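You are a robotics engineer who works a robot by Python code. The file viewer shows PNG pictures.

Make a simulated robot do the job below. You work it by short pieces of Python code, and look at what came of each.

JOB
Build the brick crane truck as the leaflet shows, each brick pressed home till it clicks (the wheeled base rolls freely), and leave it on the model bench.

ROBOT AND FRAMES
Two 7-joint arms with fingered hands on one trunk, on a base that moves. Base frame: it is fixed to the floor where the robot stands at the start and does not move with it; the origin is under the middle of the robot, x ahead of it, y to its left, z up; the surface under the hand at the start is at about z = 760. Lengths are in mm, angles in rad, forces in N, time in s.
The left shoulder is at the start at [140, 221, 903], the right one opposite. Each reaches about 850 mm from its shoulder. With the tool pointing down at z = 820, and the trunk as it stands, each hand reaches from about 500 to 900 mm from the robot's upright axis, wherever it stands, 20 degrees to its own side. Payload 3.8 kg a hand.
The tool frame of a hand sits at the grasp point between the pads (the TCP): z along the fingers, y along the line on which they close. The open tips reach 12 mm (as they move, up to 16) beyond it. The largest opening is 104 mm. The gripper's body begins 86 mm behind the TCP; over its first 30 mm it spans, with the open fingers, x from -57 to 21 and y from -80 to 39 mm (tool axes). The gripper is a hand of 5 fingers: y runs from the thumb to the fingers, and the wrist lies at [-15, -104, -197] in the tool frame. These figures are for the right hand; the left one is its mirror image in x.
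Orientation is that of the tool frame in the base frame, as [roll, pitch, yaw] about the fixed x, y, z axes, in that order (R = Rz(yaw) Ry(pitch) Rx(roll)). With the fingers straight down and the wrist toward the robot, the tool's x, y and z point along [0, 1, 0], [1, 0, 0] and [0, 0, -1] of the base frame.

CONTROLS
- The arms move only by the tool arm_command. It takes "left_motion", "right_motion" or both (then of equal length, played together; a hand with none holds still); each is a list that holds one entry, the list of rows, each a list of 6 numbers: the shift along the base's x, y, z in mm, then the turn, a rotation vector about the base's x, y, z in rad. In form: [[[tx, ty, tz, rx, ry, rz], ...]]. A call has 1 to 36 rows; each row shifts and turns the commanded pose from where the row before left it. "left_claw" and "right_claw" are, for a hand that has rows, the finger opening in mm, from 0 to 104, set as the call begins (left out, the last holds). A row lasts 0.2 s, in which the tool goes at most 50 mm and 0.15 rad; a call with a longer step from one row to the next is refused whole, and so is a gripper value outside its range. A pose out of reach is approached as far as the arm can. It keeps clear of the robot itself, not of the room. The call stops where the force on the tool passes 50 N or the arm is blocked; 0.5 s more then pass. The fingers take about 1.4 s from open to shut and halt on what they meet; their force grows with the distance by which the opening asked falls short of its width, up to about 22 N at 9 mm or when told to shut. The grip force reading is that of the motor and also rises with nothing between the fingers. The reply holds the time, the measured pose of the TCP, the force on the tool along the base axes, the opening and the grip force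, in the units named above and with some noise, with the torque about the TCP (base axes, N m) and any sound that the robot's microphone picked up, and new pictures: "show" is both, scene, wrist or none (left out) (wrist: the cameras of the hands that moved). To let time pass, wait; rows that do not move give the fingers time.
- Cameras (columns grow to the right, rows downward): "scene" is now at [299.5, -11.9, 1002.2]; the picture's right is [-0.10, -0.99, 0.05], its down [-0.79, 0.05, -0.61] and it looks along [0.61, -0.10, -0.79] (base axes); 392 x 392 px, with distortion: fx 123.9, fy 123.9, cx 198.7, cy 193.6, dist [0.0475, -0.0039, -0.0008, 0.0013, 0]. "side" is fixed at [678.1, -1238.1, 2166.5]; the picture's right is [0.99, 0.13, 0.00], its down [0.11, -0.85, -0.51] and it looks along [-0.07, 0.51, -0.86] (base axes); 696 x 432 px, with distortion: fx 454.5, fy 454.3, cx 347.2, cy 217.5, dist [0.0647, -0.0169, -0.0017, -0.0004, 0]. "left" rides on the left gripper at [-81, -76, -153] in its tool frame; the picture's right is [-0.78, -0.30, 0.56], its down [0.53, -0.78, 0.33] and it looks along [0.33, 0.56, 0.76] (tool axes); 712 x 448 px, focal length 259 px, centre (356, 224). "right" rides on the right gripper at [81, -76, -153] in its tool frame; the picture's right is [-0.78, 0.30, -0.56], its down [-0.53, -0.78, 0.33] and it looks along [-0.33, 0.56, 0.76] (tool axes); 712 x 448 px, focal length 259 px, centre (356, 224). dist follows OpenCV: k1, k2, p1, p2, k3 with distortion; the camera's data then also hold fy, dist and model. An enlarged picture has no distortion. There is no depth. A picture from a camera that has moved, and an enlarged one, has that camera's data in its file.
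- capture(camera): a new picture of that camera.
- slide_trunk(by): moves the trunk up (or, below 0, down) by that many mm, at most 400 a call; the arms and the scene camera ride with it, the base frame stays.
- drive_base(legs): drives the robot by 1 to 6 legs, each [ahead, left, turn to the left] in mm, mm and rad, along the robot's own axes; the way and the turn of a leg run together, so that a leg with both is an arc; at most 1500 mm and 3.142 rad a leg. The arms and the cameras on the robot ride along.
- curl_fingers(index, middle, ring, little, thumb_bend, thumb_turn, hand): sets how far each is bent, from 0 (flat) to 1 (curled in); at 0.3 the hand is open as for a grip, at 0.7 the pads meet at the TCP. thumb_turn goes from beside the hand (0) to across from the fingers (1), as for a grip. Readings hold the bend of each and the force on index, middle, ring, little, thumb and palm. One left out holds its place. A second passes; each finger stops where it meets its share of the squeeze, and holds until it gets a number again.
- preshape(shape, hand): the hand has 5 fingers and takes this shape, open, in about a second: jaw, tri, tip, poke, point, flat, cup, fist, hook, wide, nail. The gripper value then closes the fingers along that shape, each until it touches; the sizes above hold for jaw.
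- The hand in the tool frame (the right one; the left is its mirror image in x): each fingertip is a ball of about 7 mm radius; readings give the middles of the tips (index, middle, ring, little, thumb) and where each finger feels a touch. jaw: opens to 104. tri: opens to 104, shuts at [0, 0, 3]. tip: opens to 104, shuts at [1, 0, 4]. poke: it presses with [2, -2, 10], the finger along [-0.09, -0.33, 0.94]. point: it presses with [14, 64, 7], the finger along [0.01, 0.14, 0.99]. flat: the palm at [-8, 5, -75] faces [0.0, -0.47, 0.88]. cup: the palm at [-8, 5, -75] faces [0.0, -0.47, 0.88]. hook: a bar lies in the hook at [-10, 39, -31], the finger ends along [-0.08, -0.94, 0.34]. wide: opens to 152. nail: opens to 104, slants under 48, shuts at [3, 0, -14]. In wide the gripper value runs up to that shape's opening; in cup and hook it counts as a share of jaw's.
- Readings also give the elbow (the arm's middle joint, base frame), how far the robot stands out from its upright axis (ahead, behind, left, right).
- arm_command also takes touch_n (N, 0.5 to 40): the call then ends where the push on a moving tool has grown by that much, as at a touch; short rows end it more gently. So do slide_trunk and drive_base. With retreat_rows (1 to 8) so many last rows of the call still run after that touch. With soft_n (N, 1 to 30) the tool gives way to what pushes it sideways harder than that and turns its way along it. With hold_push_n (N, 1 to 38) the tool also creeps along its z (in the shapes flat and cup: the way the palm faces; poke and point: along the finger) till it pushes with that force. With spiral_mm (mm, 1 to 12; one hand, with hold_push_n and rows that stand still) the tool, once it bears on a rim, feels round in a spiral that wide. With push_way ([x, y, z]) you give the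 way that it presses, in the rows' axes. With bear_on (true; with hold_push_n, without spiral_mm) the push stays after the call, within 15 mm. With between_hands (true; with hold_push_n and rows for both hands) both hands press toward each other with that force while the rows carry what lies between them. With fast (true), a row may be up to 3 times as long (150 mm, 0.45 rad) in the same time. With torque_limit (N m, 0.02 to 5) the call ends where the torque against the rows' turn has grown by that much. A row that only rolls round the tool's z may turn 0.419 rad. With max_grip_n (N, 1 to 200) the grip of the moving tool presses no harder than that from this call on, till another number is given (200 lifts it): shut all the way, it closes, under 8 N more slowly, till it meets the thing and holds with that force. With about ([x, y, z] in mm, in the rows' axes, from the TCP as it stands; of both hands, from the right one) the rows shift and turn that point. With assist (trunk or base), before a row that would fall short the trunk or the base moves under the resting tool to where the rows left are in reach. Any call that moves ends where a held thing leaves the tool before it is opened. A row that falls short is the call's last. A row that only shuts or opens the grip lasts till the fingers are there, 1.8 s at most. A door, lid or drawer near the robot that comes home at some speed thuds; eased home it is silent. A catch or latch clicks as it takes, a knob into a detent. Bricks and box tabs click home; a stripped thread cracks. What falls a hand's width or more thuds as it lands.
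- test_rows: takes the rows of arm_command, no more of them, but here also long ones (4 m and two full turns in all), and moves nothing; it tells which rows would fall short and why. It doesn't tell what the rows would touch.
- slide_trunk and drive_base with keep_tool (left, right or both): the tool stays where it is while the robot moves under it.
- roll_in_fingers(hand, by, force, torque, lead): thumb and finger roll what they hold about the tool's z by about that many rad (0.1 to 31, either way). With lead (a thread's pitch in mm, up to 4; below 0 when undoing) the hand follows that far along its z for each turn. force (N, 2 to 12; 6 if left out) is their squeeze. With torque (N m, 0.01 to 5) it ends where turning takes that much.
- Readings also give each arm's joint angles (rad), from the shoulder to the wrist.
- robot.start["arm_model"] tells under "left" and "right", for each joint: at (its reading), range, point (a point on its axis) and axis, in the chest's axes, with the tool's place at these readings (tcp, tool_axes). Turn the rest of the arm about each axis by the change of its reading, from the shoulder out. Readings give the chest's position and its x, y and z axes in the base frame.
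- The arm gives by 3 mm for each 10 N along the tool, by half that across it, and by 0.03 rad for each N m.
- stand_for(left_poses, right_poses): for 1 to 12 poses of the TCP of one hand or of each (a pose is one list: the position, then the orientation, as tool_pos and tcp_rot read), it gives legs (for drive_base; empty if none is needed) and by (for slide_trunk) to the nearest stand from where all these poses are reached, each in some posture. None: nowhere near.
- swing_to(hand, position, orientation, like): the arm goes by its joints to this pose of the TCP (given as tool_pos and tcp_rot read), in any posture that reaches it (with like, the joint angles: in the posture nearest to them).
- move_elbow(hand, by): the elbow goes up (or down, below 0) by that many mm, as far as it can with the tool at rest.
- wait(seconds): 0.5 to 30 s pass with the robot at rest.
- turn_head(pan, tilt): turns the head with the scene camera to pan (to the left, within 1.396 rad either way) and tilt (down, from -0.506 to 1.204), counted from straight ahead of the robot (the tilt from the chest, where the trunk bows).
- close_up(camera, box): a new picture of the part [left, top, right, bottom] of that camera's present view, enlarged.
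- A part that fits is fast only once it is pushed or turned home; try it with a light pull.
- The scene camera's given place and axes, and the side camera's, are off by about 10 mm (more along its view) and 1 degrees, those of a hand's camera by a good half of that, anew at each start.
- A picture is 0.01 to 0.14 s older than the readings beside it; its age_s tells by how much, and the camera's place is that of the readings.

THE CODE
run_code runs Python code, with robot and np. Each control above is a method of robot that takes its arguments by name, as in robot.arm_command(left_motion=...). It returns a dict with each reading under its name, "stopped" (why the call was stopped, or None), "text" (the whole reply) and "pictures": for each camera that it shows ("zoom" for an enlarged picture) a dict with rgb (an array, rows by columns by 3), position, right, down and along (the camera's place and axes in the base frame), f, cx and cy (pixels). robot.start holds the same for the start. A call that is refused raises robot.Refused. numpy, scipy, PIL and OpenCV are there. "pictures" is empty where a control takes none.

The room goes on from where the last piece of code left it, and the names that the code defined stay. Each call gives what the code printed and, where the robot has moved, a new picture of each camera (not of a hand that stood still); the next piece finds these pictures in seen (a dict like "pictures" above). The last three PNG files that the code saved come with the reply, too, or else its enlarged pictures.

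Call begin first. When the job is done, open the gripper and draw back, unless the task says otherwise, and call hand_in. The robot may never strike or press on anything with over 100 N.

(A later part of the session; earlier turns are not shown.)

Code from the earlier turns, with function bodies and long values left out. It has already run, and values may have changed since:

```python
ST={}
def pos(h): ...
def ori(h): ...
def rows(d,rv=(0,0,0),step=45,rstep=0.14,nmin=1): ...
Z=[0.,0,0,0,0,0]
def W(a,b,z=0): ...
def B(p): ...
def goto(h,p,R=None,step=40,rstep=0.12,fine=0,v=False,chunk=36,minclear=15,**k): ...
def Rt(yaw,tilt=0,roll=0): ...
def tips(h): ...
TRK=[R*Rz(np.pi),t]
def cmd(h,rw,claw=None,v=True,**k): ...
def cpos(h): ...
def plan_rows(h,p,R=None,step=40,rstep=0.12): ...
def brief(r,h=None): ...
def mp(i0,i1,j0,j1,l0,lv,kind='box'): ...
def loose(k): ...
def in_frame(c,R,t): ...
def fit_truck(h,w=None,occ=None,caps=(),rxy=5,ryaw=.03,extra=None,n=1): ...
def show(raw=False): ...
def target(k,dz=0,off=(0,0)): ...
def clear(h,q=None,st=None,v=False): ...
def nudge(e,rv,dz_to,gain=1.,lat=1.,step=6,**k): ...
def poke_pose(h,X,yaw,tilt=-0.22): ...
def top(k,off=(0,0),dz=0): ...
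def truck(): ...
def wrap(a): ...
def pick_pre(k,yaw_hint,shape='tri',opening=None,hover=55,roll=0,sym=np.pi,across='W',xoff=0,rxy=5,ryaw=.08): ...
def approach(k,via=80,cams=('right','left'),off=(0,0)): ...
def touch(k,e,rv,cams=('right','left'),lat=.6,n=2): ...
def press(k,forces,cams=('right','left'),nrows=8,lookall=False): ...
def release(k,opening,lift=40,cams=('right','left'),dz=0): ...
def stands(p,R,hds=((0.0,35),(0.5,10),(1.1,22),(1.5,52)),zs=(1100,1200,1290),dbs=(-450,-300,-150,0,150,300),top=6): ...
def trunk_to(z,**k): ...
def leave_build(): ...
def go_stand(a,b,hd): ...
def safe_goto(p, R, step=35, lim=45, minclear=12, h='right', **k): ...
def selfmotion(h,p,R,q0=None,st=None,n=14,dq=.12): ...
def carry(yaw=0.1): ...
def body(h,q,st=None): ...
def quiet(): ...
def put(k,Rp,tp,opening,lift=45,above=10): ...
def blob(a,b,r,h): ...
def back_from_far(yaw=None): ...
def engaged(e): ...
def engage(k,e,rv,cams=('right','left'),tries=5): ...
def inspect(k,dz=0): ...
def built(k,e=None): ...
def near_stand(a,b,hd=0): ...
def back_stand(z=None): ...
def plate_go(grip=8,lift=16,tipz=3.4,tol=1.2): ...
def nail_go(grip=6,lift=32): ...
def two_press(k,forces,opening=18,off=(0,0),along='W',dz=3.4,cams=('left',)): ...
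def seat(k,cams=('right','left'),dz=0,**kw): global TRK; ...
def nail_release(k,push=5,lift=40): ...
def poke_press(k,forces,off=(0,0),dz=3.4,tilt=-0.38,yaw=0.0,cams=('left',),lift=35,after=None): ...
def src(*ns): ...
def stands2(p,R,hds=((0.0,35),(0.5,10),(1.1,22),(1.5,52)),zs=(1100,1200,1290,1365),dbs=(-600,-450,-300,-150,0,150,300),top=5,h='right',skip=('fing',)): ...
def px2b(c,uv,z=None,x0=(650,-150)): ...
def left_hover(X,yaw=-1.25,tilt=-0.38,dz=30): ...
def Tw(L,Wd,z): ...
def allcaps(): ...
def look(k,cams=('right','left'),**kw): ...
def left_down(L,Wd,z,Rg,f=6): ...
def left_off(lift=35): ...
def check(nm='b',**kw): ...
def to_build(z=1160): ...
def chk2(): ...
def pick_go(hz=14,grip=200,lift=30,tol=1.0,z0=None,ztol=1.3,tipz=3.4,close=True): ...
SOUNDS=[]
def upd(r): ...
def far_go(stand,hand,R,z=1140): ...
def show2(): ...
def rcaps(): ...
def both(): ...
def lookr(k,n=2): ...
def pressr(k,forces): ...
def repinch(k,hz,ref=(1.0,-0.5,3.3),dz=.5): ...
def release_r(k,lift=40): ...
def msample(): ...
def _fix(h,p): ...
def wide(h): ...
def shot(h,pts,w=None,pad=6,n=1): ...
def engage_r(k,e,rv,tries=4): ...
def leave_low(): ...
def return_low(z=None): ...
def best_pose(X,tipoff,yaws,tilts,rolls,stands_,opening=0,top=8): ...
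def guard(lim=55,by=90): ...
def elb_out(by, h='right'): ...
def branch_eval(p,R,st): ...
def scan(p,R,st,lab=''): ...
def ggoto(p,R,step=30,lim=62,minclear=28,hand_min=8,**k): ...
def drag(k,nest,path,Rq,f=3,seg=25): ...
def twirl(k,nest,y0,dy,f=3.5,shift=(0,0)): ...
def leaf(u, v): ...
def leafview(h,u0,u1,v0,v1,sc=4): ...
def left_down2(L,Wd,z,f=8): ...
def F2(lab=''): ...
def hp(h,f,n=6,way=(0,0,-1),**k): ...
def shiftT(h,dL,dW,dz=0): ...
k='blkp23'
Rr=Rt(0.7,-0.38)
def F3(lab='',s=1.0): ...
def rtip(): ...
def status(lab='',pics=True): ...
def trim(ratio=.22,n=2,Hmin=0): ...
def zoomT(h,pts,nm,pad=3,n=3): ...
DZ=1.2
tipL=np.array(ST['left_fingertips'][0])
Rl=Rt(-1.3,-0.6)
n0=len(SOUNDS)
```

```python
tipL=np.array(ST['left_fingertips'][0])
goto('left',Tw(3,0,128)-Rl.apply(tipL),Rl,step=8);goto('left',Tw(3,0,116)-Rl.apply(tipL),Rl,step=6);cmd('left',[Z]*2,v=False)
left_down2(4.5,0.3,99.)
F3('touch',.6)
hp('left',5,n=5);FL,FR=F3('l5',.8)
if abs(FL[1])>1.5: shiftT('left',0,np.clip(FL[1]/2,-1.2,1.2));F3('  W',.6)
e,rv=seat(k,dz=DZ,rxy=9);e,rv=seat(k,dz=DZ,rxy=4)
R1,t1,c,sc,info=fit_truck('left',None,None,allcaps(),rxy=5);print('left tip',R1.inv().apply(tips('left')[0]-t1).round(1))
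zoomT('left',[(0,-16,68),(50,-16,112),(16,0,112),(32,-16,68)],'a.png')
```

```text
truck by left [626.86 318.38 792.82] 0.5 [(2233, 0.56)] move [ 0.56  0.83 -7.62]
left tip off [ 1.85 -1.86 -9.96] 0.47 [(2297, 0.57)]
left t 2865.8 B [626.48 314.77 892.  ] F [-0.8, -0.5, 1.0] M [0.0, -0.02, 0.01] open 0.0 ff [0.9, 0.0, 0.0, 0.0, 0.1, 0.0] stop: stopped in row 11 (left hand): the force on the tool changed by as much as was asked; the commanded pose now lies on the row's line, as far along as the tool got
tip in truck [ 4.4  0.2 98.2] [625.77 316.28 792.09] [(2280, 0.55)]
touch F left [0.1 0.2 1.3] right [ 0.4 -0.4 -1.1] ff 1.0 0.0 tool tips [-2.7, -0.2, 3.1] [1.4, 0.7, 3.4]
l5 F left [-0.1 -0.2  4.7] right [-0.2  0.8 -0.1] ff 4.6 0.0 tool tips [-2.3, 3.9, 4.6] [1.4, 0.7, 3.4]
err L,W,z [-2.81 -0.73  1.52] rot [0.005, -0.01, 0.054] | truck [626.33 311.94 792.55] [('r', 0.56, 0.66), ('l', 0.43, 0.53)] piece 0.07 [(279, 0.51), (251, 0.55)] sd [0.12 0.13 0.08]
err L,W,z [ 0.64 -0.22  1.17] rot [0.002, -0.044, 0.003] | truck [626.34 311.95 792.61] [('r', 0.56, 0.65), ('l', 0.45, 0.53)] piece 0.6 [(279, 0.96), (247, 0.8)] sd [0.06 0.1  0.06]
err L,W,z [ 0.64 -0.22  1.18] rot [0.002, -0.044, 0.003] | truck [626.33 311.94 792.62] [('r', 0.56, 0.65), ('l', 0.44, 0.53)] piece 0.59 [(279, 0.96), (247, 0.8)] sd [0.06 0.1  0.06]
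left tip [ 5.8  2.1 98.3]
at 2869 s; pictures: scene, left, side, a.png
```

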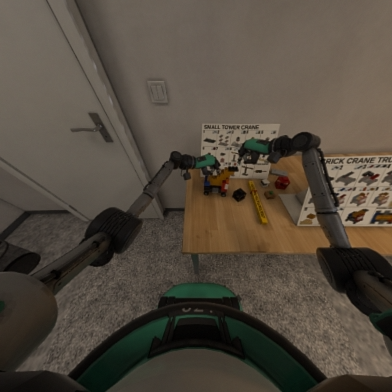

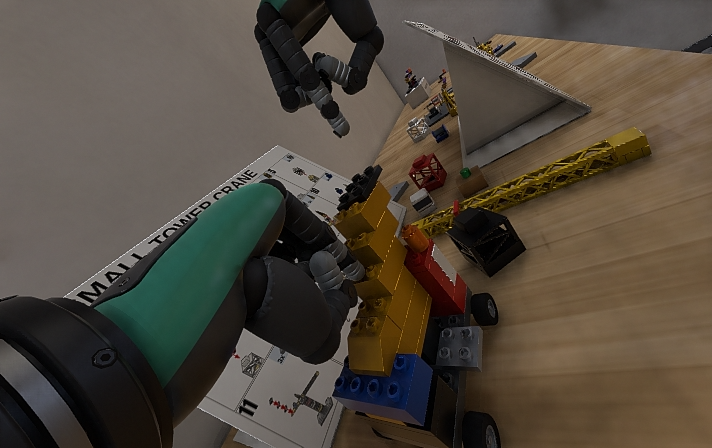

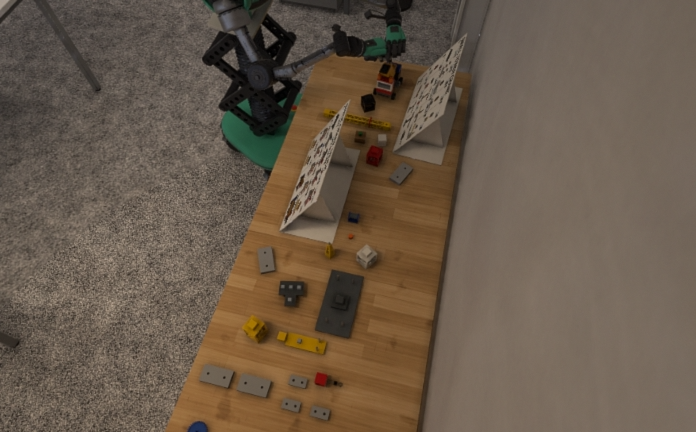

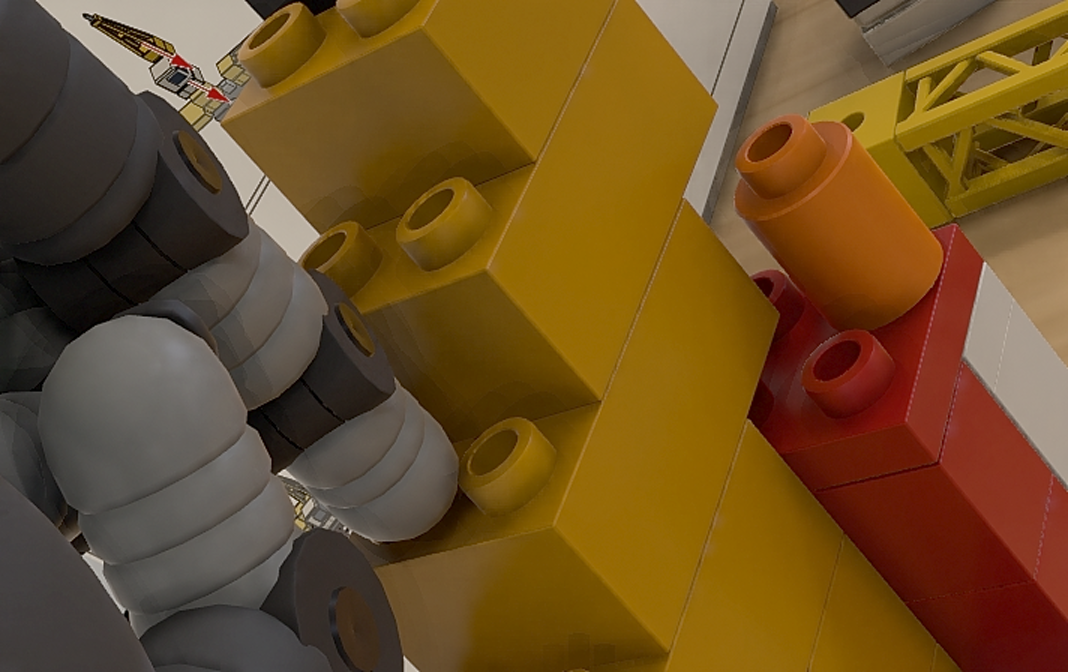

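```python
tipR=np.array(ST['right_fingertips'][0])
goto('right',Tw(66,-.5,160)-Rr.apply(tipR),Rr,step=12);cmd('right',[Z]*2,v=False)
x=rtip();d=np.array([65.3,-.8,148])-x;cmd('right',rows(TRK[0].apply(d),step=4)+[Z,Z],v=False)
x=rtip();d=np.array([65.3,-.8,145.5])-x;d[:2]*=.7;cmd('right',rows(TRK[0].apply(d),step=3)+[Z,Z],v=False)
x=rtip()
r=cmd('right',rows([0,0,-8],step=.8)+[Z],touch_n=1.5)
def lean(Ht,n=6):
    for i in range(n):
        FL,FR=F3('  lean',1.0);H=(FR[0]-FL[0])/2
        dW=np.clip(FR[1]/2.5,-.7,.7) if abs(FR[1])>1.2 else 0
        if H>Ht-.3 and H<Ht+1.6 and dW==0: break
        dL=-np.clip((Ht-H)/1.3,.4,1.) if H<=Ht-.3 else (.6 if H>=Ht+1.6 else 0)
        shiftT('right',dL,dW)
        if abs(FL[1])>2.5: shiftT('left',0,np.clip(FL[1]/3,-.7,.7))
    return FL,FR,H
n1=len(SOUNDS)
hp('left',7,n=4);hp('right',3,n=5);lean(1.5,3)
hp('left',10,n=4);hp('right',5.5,n=4);lean(2.8)
FL,FR,e,rv=status('r5.5');print(SOUNDS[n1:])
```

```text
right tip in truck [ 68.4  -0.4 159.8] [625.7 315.3 791.7] [(2249, 0.62)]
right tip in truck [ 64.9  -0.7 148.8] [626.4 313.6 791.5] [(2210, 0.63)]
right tip in truck [ 67.   -0.3 145.2] [626.2 316.  791.2] [(2195, 0.63)]
right t 2874.9 B [618.47 247.26 937.3 ] F [0.5, 0.2, 0.5] M [-0.02, 0.0, -0.03] open 0.5 ff [0.8, 0.0, 0.0, 0.0, 0.0, 0.0] stop: stopped in row 5 (right hand): the force on the tool changed by as much as was asked; the commanded pose now lies on the row's line, as far along as the tool got
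  lean F left [-0.4 -0.9  6.1] right [1.3 0.4 2.1] ff 6.5 2.7 tool tips [-2.7, 1.2, 3.3] [2.2, -0.6, 3.0]
  lean F left [-0.8 -1.4  6.8] right [2.1 2.9 2.6] ff 7.5 3.8 tool tips [-2.6, 0.9, 2.8] [2.2, -0.6, 3.0]
  lean F left [0.1 0.8 9.1] right [ 0.3 -1.2  0.2] ff 10.4 1.3 tool tips [-2.6, -5.3, 1.3] [1.4, 2.3, 4.0]
  lean F left [-1.  3.  9.] right [ 0.7 -2.4  6.3] ff 12.4 7.3 tool tips [-2.8, -6.0, 0.0] [2.2, 2.9, 3.5]
  lean F left [-0.3  2.   9.2] right [-0.5 -1.6  5.8] ff 12.1 6.7 tool tips [-2.8, -6.0, 0.0] [2.2, 2.9, 3.5]
  lean F left [-1.8 -1.9 11.2] right [2.2 0.8 4.9] ff 10.9 5.1 tool tips [-3.7, -8.1, -1.4] [1.7, 2.9, 4.0]
  lean F left [-2.3 -1.9 10.2] right [2.2 0.6 4. ] ff 10.8 5.3 tool tips [-4.4, -7.4, -0.7] [2.2, 3.1, 4.2]
  lean F left [-3.5 -0.4 10.5] right [2.9 0.5 5.2] ff 11.7 6.2 tool tips [-3.8, -7.7, -1.0] [2.2, 3.1, 4.2]
r5.5 F left [-2.3 -0.9 10.5] right [ 3.  -1.5  4.6] ff 11.9 6.1 tool tips [-4.5, -6.4, -1.2] [2.2, 3.1, 4.2]
right tip in truck [ 62.1  -1.  139.5] [626.3 317.1 792.1] [(2143, 0.61)]
err L,W,z [4.45 0.15 1.91] rot [0.045, 0.009, 0.053] | truck [626.33 317.11 792.13] [('r', 0.51, 0.62), ('l', 0.1, 0.21)] piece 0 [(70, 0.63), (184, 0.38)] sd [0.29 0.27 0.16]
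err L,W,z [ 0.57 -0.15  1.21] rot [0.005, -0.043, 0.009] | truck [626.34 317.13 792.13] [('r', 0.53, 0.63), ('l', 0.44, 0.56)] piece 0.58 [(80, 0.96), (184, 0.88)] sd [0.13 0.16 0.07]
   M1 -78 M2 -246 left tip [-1.6 -5.3 96.7]
[]
at 2897 s; pictures: scene, right, side, a.png, b.png
```

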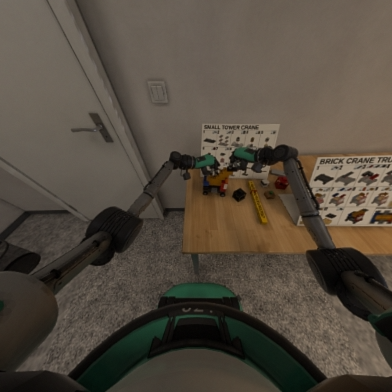

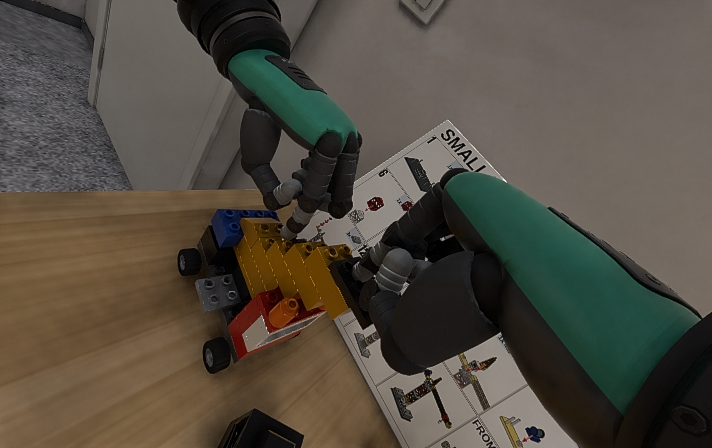

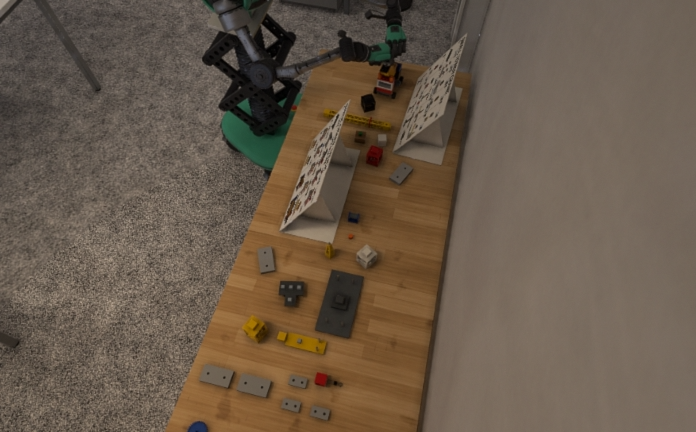

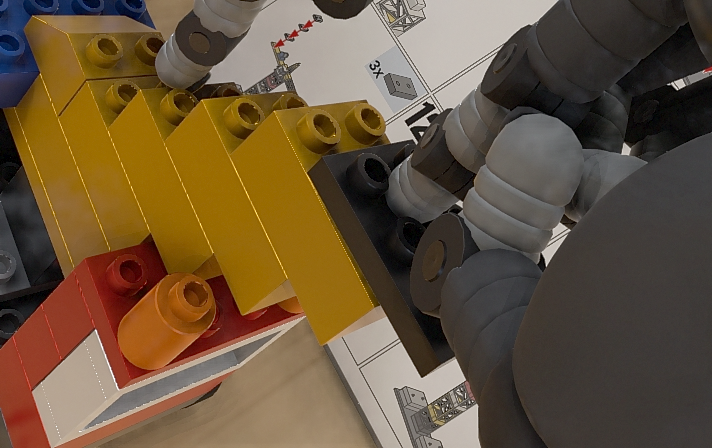

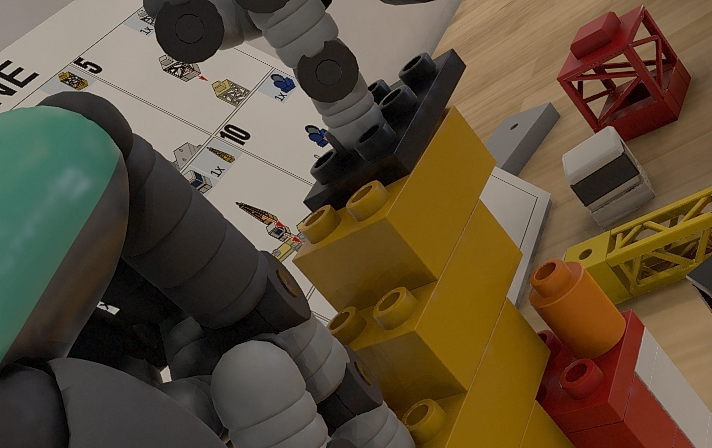

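```python
R1,t1,c,sc,info=fit_truck('left',None,None,allcaps(),rxy=10);print('left tip',R1.inv().apply(tips('left')[0]-t1).round(1),B(t1),sc,info)
print(ST['left_touch'],R1.inv().apply(ori('left').apply(ST['left_touch'][0])+pos('left')-t1))
zoomT('left',[(-10,-16,72),(25,-16,108),(0,10,110),(16,-16,72)],'a.png');zoomT('right',[(-10,-16,75),(25,-16,108),(0,16,110),(16,-16,72)],'b.png')
```

```text
left tip [-0.7 -4.2 97.8] [625.4  318.21 791.37] 0.4 [(2231, 0.57)]
[[-5.6, -5.9, 7.6], None, None, None, None] [ 4.74 -3.13 90.93]
at 2897 s; pictures: a.png, b.png
```

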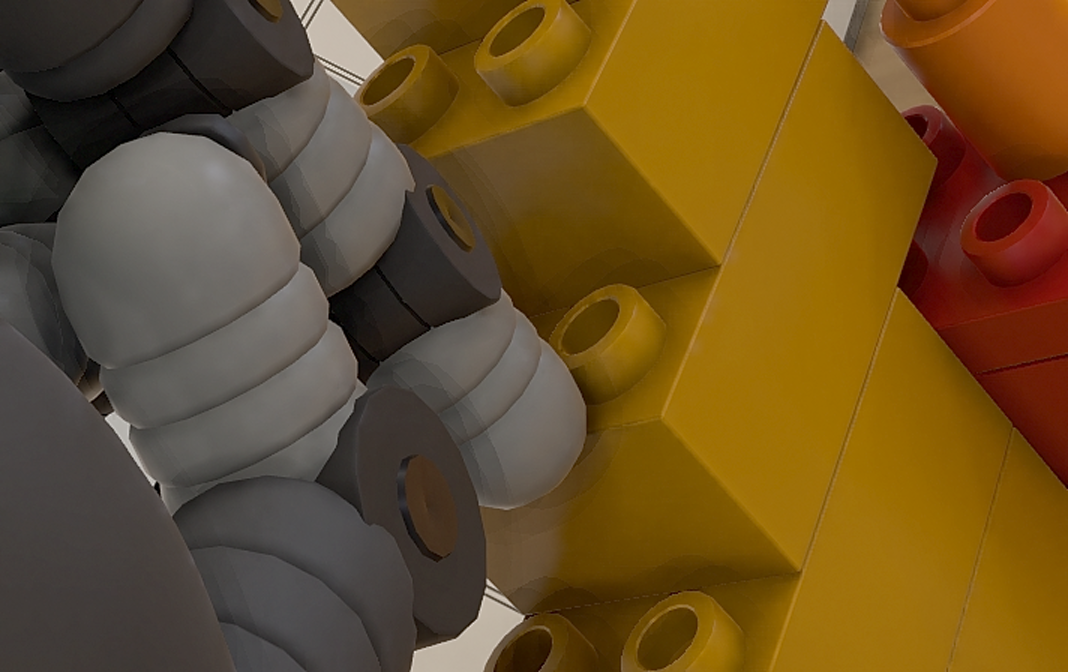

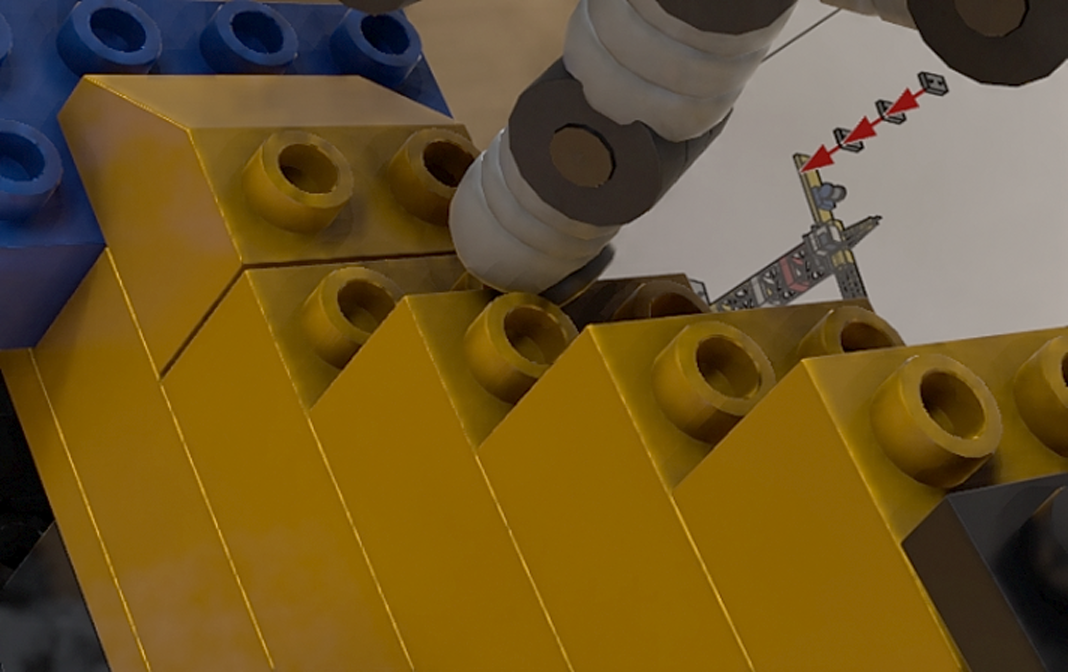

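```python
def ltouch():
    R1,t1,c,sc,info=fit_truck('left',None,None,allcaps(),rxy=10);T=ST['left_touch'][0]
    x=None if T is None else R1.inv().apply(ori('left').apply(T)+pos('left')-t1).round(1)
    print('   left ball',R1.inv().apply(tips('left')[0]-t1).round(1),'contact',x,info);return x
def stage(F,Ht,FLt=None):
    if FLt: hp('left',FLt,n=4)
    FL,FR,H=lean(Ht,5)
    if len(SOUNDS)>n1 or H<Ht-1.0 or FL[2]<7: print('halt',H,FL);return False
    hp('right',F,n=4);FL,FR=F3('F%g'%F,.8);print('   M1 %.0f'%(FR[2]*16-(FR[0]-FL[0])/2*51))
    return len(SOUNDS)==n1
ok=stage(8,3.0)
if ok: ok=stage(11,3.9,12.5)
FL,FR,e,rv=status('r11');ltouch();print(SOUNDS[n1:])
```

```text
lean F left [-3.3 -1.2 10.1] right [ 2.8 -1.3  4.7] ff 12.0 6.2 tool tips [-4.5, -6.4, -1.2] [2.2, 3.1, 4.2]
  lean F left [-2.6 -1.8 10.9] right [2.2 0.5 3.6] ff 11.8 5.9 tool tips [-4.5, -7.0, 0.0] [2.2, 3.1, 4.2]
  lean F left [-2.8 -0.8 10.7] right [2.5 0.2 4.5] ff 11.9 6.0 tool tips [-4.5, -7.0, 0.0] [2.2, 3.1, 4.2]
  lean F left [-1.6 -0.4 10.9] right [ 1.1 -0.4  4.3] ff 12.2 5.9 tool tips [-4.0, -7.5, -0.4] [2.2, 3.1, 4.2]
  lean F left [-3.7 -1.3 10.5] right [3.9 0.9 4.3] ff 13.0 6.6 tool tips [-3.5, -5.9, -0.9] [2.2, 3.1, 4.2]
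F8 F left [-3.8  0.3 10.4] right [ 3.6 -1.5  9.4] ff 13.8 10.6 tool tips [-3.5, -6.8, -0.3] [2.2, 3.1, 4.2]
   M1 -38
  lean F left [-3.5  0.2 12.7] right [3.8 0.1 8.8] ff 14.6 10.0 tool tips [-4.4, -8.1, 0.3] [2.2, 3.1, 4.2]
F11 F left [-2.7  0.5 12.5] right [ 3.1 -0.  11.4] ff 13.9 13.4 tool tips [-3.9, -7.9, -1.3] [2.2, 3.1, 4.2]
   M1 34
   ## SOUND 2911.5 heard: pop
r11 F left [-3.7  1.4 12.6] right [ 3.6  1.4 10.7] ff 13.7 13.7 tool tips [-3.9, -7.9, -1.3] [2.2, 3.1, 4.2]
right tip in truck [ 62.5  -1.2 139.3] [626.6 318.6 792.1] [(2142, 0.6)]
err L,W,z [ 0.8  -0.17  1.08] rot [0.007, -0.04, 0.009] | truck [626.62 318.6  792.08] [('r', 0.49, 0.62), ('l', 0.39, 0.53)] piece 0.59 [(79, 0.8), (180, 0.86)] sd [0.13 0.17 0.08]
   M1 -10 M2 -129 left tip [-2.9 -4.9 95.2]
   left ball [-2.8 -4.9 96.8] contact [ 4.  -4.2 90.5] [(2222, 0.54)]
[(2911.5, 'heard: pop')]
at 2912 s; pictures: scene, side, a.png, b.png
```

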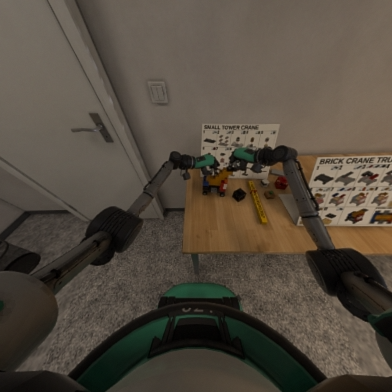

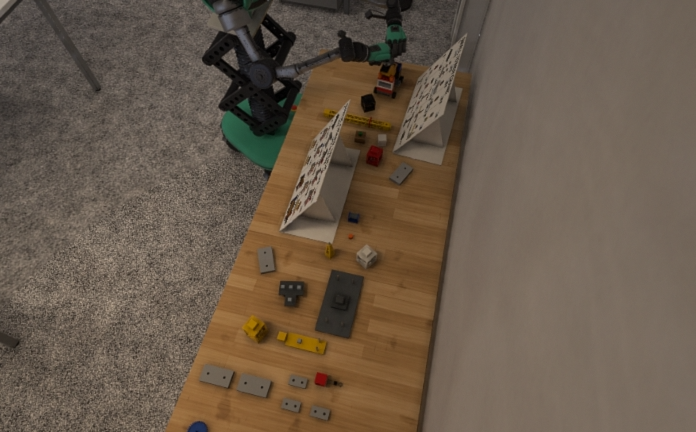

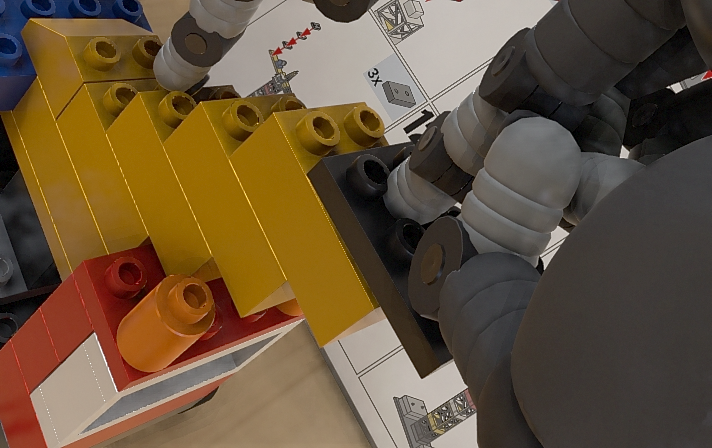

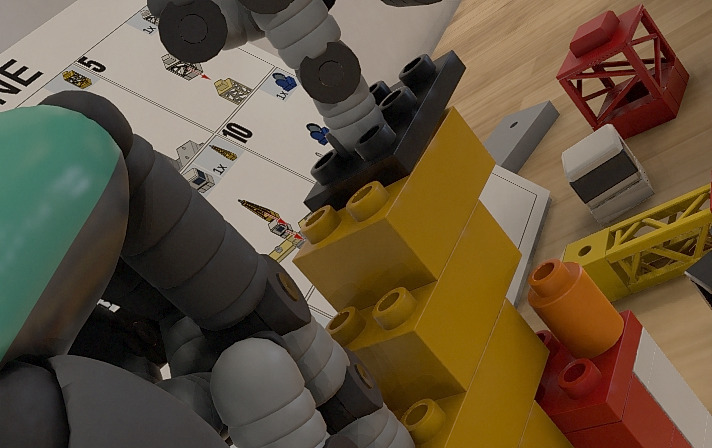

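```python
zoomT('left',[(0,-16,68),(64,-16,128),(16,0,112),(32,-16,68)],'a.png')
zoomT('left',[(-40,-16,20),(40,-32,64),(-40,-16,70),(32,-32,10)],'b.png')
zoomT('right',[(-40,-16,20),(40,-32,64),(-40,-16,70),(32,-32,10),(16,-16,100)],'c.png')
```

```text
at 2912 s; pictures: a.png, b.png, c.png
```

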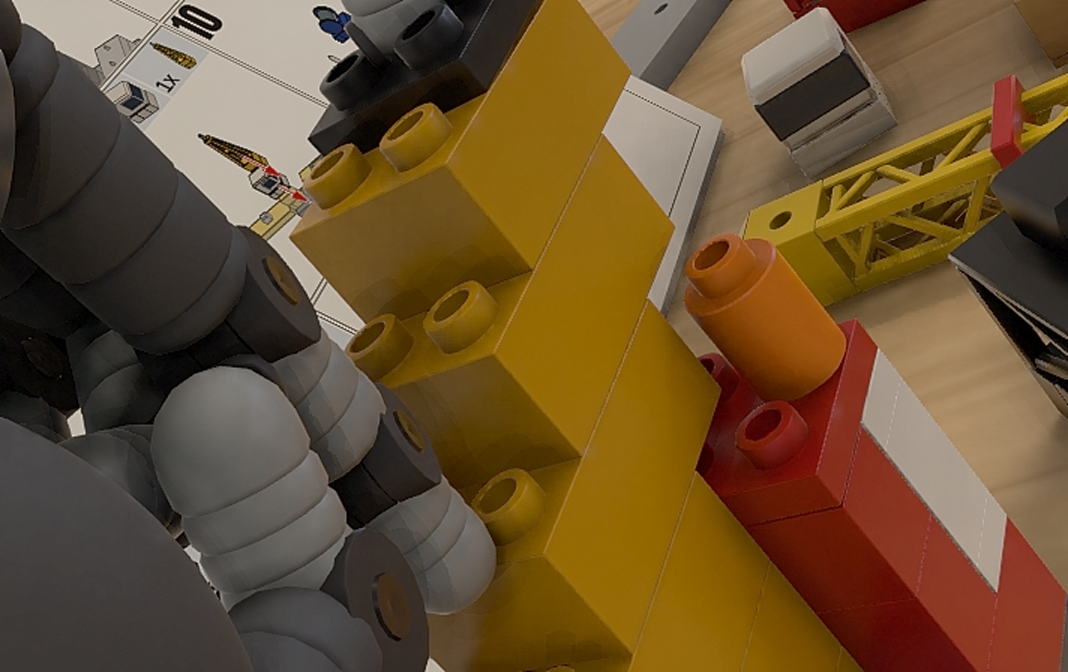

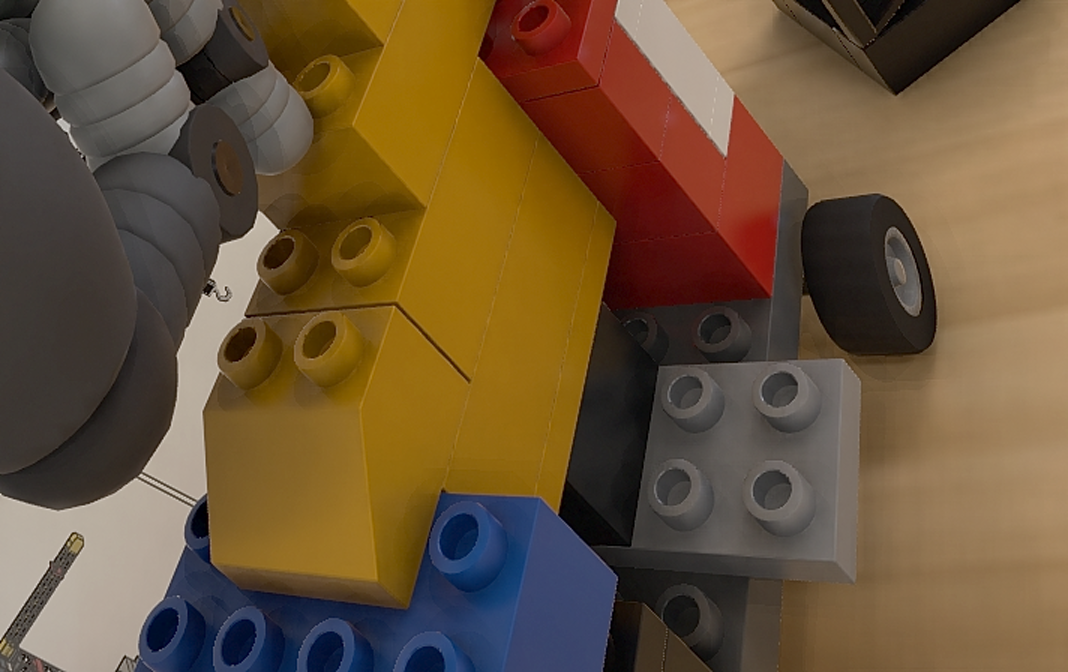

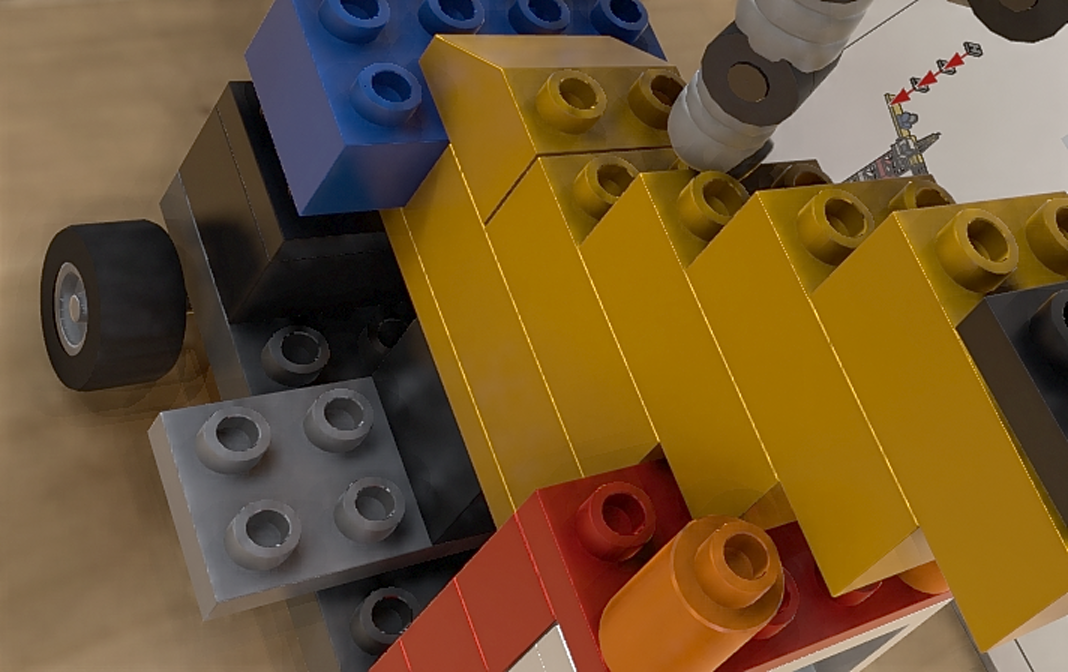

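```python
def unload():
    hp('right',7,n=4);shiftT('right',1.0,0);hp('left',8,n=4);hp('right',4,n=4);FL,FR=F3('r4',.6)
    for i in range(3):
        if (FR[0]-FL[0])/2<1.5: break
        shiftT('right',1.0,0);FL,FR=F3('eased',.6)
    hp('right',1.5,n=5)
    cmd('right',rows([0,0,6],step=1.5)+rows([0,0,24],step=8),v=False)
    hp('left',1.5,n=6)
    cmd('left',rows(np.array([0,0,6]),step=2)+rows(np.array([0,0,26])+TRK[0].apply([-5,0,0]),step=7)+[Z,Z],v=False)
    F3('off',.5)
unload()
goto('right',pos('right')+TRK[0].apply([40,-10,12]),None,step=15)
e,rv=seat(k,dz=DZ,rxy=12);e,rv=seat(k,dz=DZ,rxy=4)
goto('left',pos('left')+W(-20,90,10),None,step=25)
goto('left',W(600,470,815),Rt(-1.3,-.75),step=25,chunk=3,v=True);cmd('left',[Z]*2,v=False)
zoomT('left',[(-64,-32,0),(-64,32,0),(-64,32,55),(-32,-32,55),(-32,-32,0)],'a.png')
zoomT('left',[(-32,-16,0),(32,-32,0),(-32,-16,55),(32,-32,64)],'b.png')
print(SOUNDS[n1:])
```

```text
r4 F left [-2.8 -0.3  8.7] right [ 2.9 -0.6  4. ] ff 9.3 7.9 tool tips [-4.0, -7.4, -0.7] [1.7, 3.4, 3.6]
eased F left [-1.6 -1.4  7.9] right [ 2.3 -2.   4.8] ff 8.7 7.5 tool tips [-3.7, -6.9, -0.5] [1.7, 3.4, 3.6]
eased F left [-1.7 -0.1  8. ] right [ 1.9 -0.9  5.3] ff 8.7 7.0 tool tips [-3.1, -6.5, 0.6] [1.7, 3.4, 3.6]
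eased F left [-0.7  0.7  9. ] right [-0.4 -0.6  3.1] ff 9.0 4.7 tool tips [-3.8, -6.9, 0.1] [1.7, 3.4, 3.6]
off F left [0.2 0.1 0. ] right [ 0.4 -0.5  0.2] ff 0.1 0.0 tool tips [-3.4, -1.4, 3.3] [1.8, -0.8, 3.0]
err L,W,z [ 0.58 -0.2   1.01] rot [0.005, -0.039, 0.004] | truck [626.72 315.93 792.42] [('r', 0.54, 0.65), ('l', 0.41, 0.54)] piece 0.26 [(282, 0.94), (250, 0.89)] sd [0.07 0.09 0.06]
err L,W,z [ 0.61 -0.19  1.05] rot [0.005, -0.04, 0.003] | truck [626.73 315.93 792.38] [('r', 0.51, 0.65), ('l', 0.42, 0.53)] piece 0.58 [(282, 0.95), (251, 0.87)] sd [0.07 0.09 0.06]
left at [598.71 469.37 812.6 ] err 2.80 0.0012 clear 120 q [0.737, 0.223, -0.272, 0.855, 1.772, -1.223, -1.649]
[(2911.5, 'heard: pop')]
at 2935 s; pictures: scene, right, left, side, a.png, b.png
```

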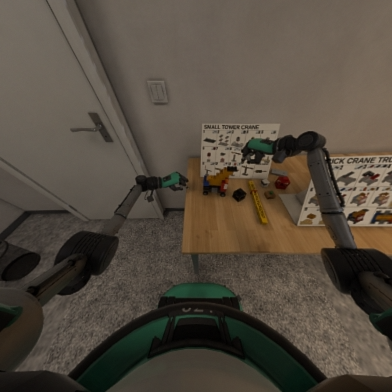

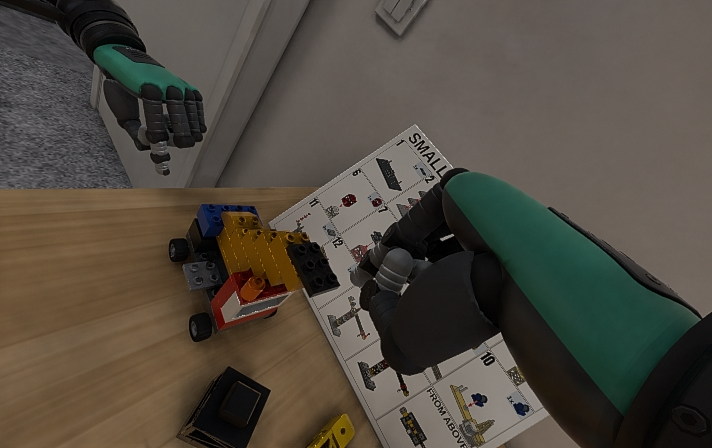

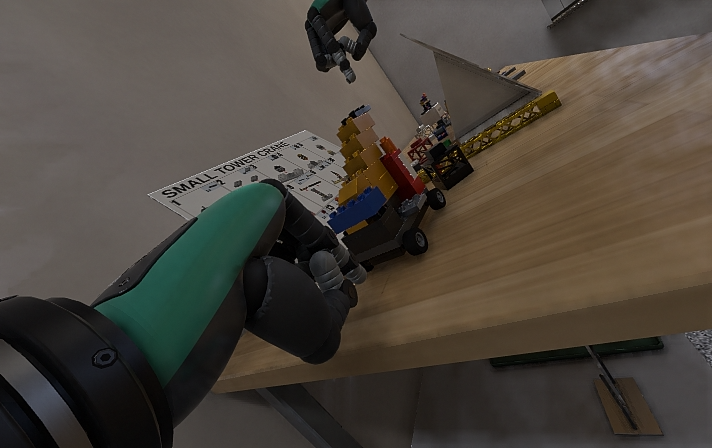

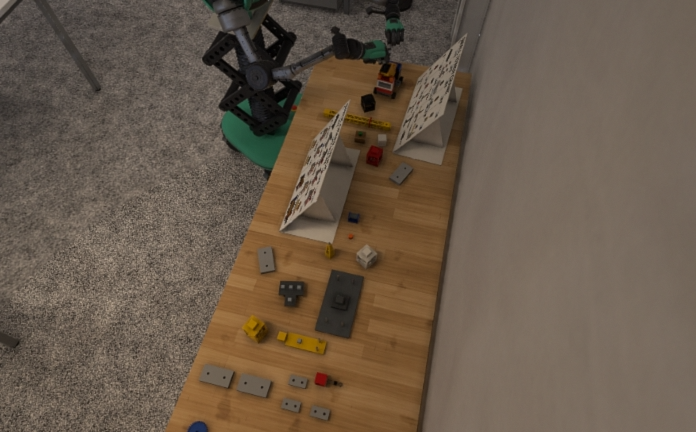

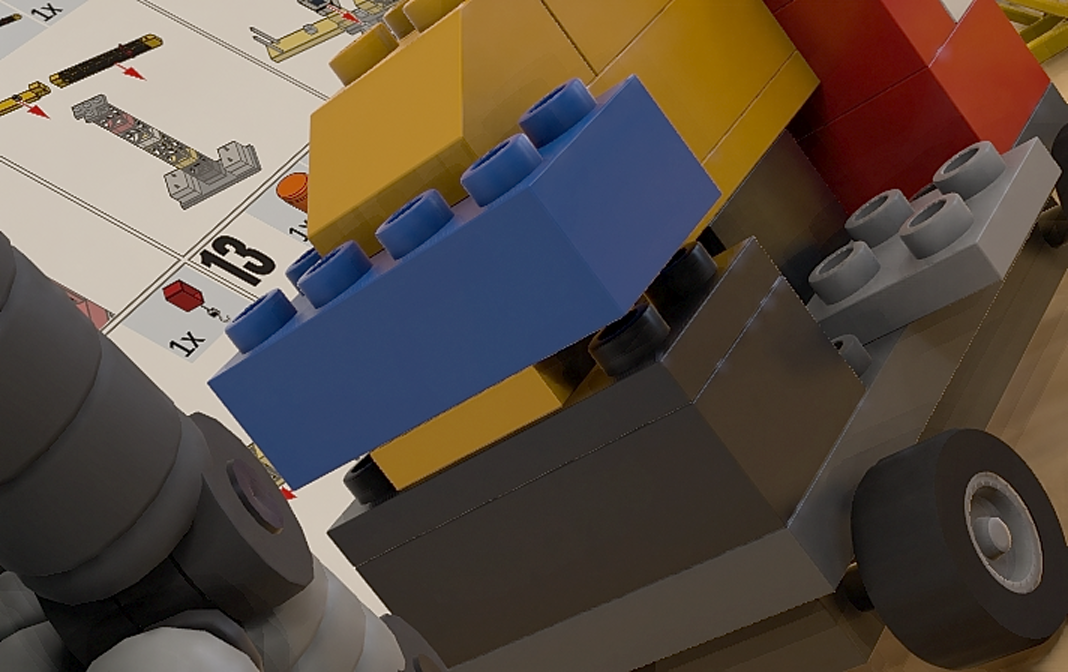

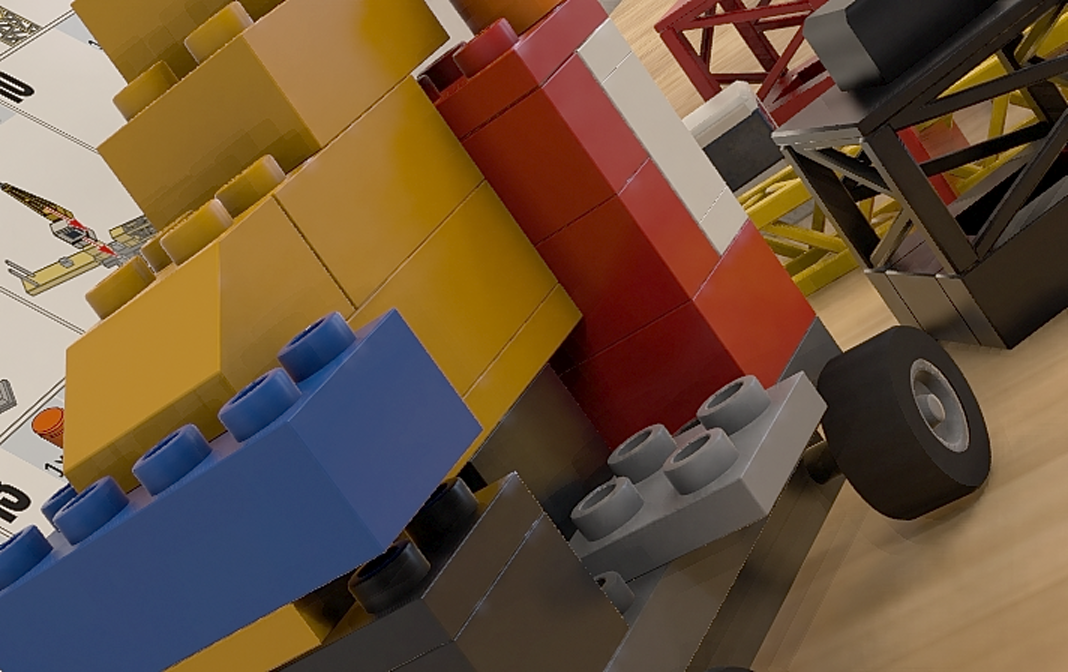

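```python
goto('left',W(600,470,900),Rt(-1.3,-.55),step=25,chunk=3)
Rl=Rt(-1.3,-0.45);tipL=np.array(ST['left_fingertips'][0])
goto('left',Tw(-24,0,105)-Rl.apply(tipL),Rl,step=20,chunk=3,v=True);cmd('left',[Z]*2,v=False)
left_down2(-23,0.3,80.6)
def lpress(forces,stop=True):
    n0=len(SOUNDS)
    for f in forces:
        r=hp('left',f,n=5);FL,FR=F3('l%g'%f,.5)
        if r['stopped'] or (stop and len(SOUNDS)>n0): break
        if abs(FL[1])>.15*f+1: shiftT('left',0,np.clip(FL[1]/2,-1.2,1.2));F3('  W',.5)
    print(SOUNDS[n0:]);return SOUNDS[n0:]
s=lpress((4,8,12,16,20,25));ltouch()
zoomT('left',[(-64,-32,0),(-64,32,0),(-64,32,55),(-32,-32,55),(-32,-32,0)],'a.png')
```

```text
left at [632.73 341.   901.6 ] err 0.55 0.0058 clear 118 q [1.028, 0.075, -0.576, 0.916, 1.414, -1.061, -1.094]
truck by left [626.36 317.03 791.64] 0.46 [(2460, 0.53)] move [ -0.62  -0.24 -16.2 ]
left tip off [-1.98  0.91 -8.48] 0.45 [(2359, 0.54)]
left t 2945.3 B [633.91 341.26 874.9 ] F [-0.8, 0.4, 1.8] M [0.01, 0.0, 0.01] open 0.0 ff [1.3, 0.0, 0.0, 0.0, 0.0, 0.0] stop: 
tip in truck [-23.    3.7  78.5] [626.4  318.28 792.73] [(2312, 0.53)]
l4 F left [ 0.2 -1.   4.5] right [-0.8  0.1  0. ] ff 4.8 0.1 tool tips [-0.8, -0.7, 3.1] [1.8, -0.8, 3.0]
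   ## SOUND 2948.8 heard: click
l8 F left [ 0.1 -0.9  9.3] right [0.3 0.2 0.1] ff 9.0 0.1 tool tips [-2.0, 2.3, 3.9] [1.8, -0.8, 3.0]
[(2948.8, 'heard: click')]
   left ball [-19.8   3.1  79.7] contact [-18.4   6.4  75.6] [(2293, 0.53)]
at 2950 s; pictures: scene, left, side, a.png
```

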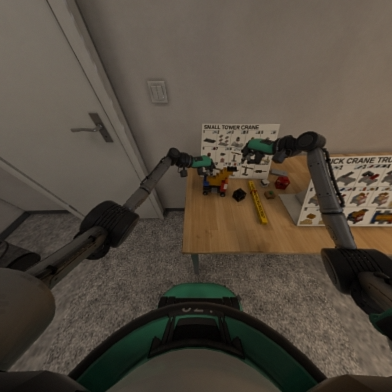

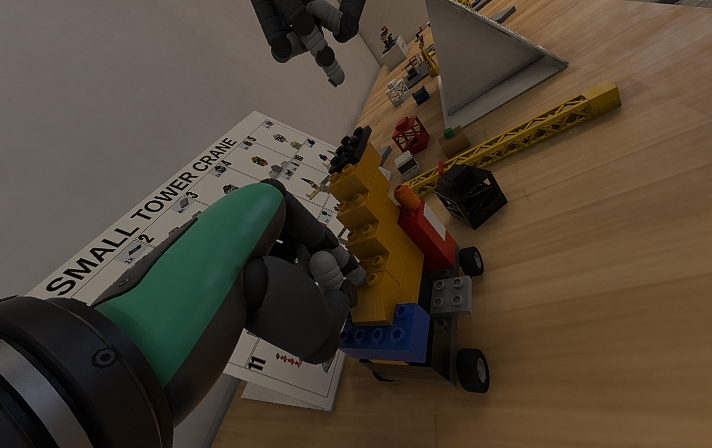

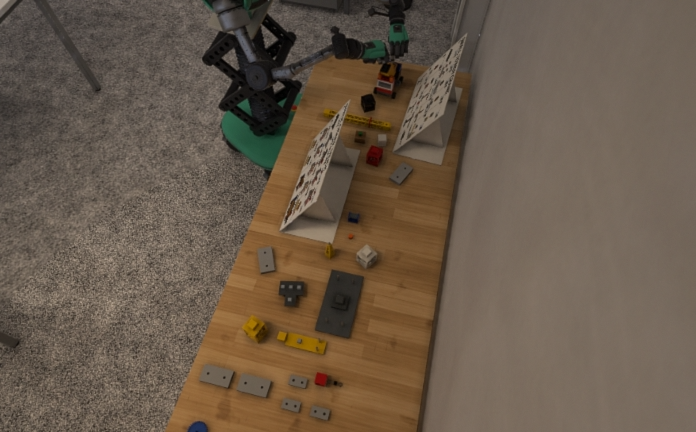

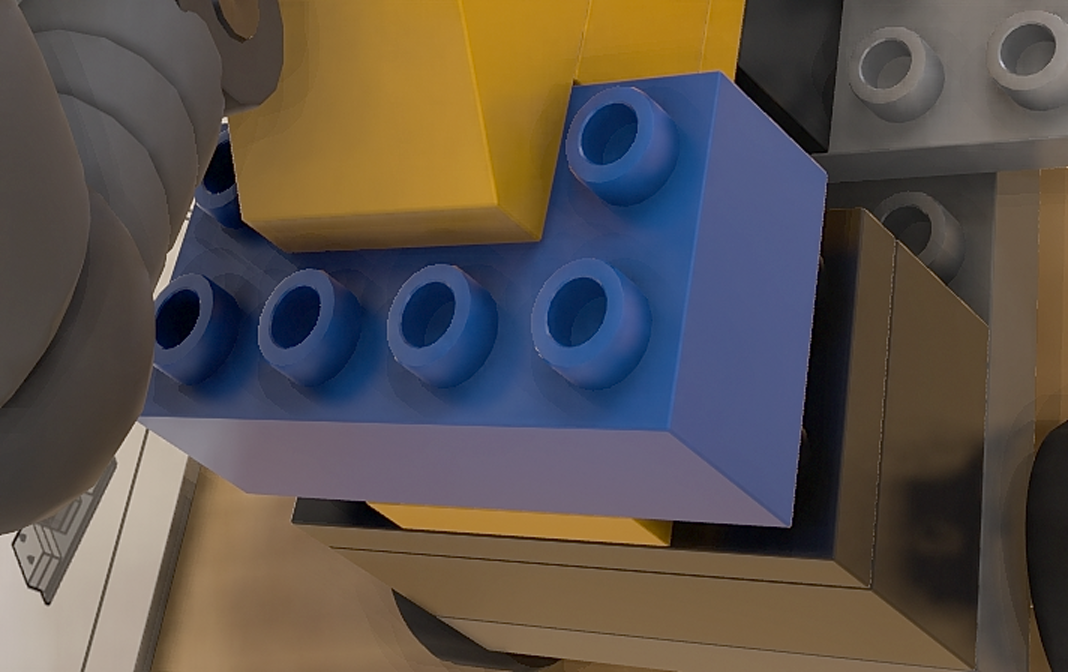

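```python
s=lpress((13,18,24),stop=False);upd(robot.wait(seconds=1.5));ltouch()
zoomT('left',[(-64,-32,0),(-64,32,0),(-64,32,55),(-32,-32,55),(-32,-32,0)],'a.png')
def loff(back=-5):
    if ST['left_finger forces'][0]>12: hp('left',9,n=5)
    hp('left',1.5,n=6)
    cmd('left',rows(np.array([0,0,6]),step=2)+rows(np.array([0,0,26])+TRK[0].apply([back,0,0]),step=7)+[Z,Z],v=False)
loff()
e,rv=seat(k,dz=DZ,rxy=12);e,rv=seat(k,dz=DZ,rxy=4);print(SOUNDS[-4:])
```

```text
l13 F left [ 0.4 -2.  12.1] right [-0.6 -0.1 -0.3] ff 13.0 0.0 tool tips [-2.6, -0.5, 3.0] [1.8, -0.8, 3.0]
l18 F left [-0.5 -4.4 18. ] right [ 0.  -0.5 -0.3] ff 18.7 0.0 tool tips [-2.3, 4.6, 3.8] [1.8, -0.8, 3.0]
  W F left [-0.5 -2.6 16.9] right [1.1 0.6 0.6] ff 18.1 0.0 tool tips [-2.3, 4.6, 3.8] [1.8, -0.8, 3.0]
l24 F left [-0.1 -2.8 24.5] right [0.3 0.7 0. ] ff 25.2 0.0 tool tips [-2.3, 4.6, 3.8] [1.8, -0.8, 3.0]
[]
   left ball [-21.8   1.4  78.9] contact [-19.9   6.4  74.9] [(2257, 0.52)]
err L,W,z [0.17 0.43 1.57] rot [-0.003, -0.043, 0.004] | truck [627.66 311.95 792.01] [('r', 0.57, 0.7), ('l', 0.57, 0.54)] piece 0.19 [(282, 0.95), (259, 0.81)] sd [0.07 0.1  0.06]
err L,W,z [0.18 0.45 1.53] rot [-0.003, -0.044, 0.004] | truck [627.64 311.92 792.03] [('r', 0.57, 0.71), ('l', 0.57, 0.53)] piece 0.58 [(282, 0.95), (258, 0.85)] sd [0.07 0.09 0.06]
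[(2812.4, 'heard: pop'), (2847.6, 'heard: click'), (2911.5, 'heard: pop'), (2948.8, 'heard: click')]
at 2964 s; pictures: scene, left, side, a.png
```

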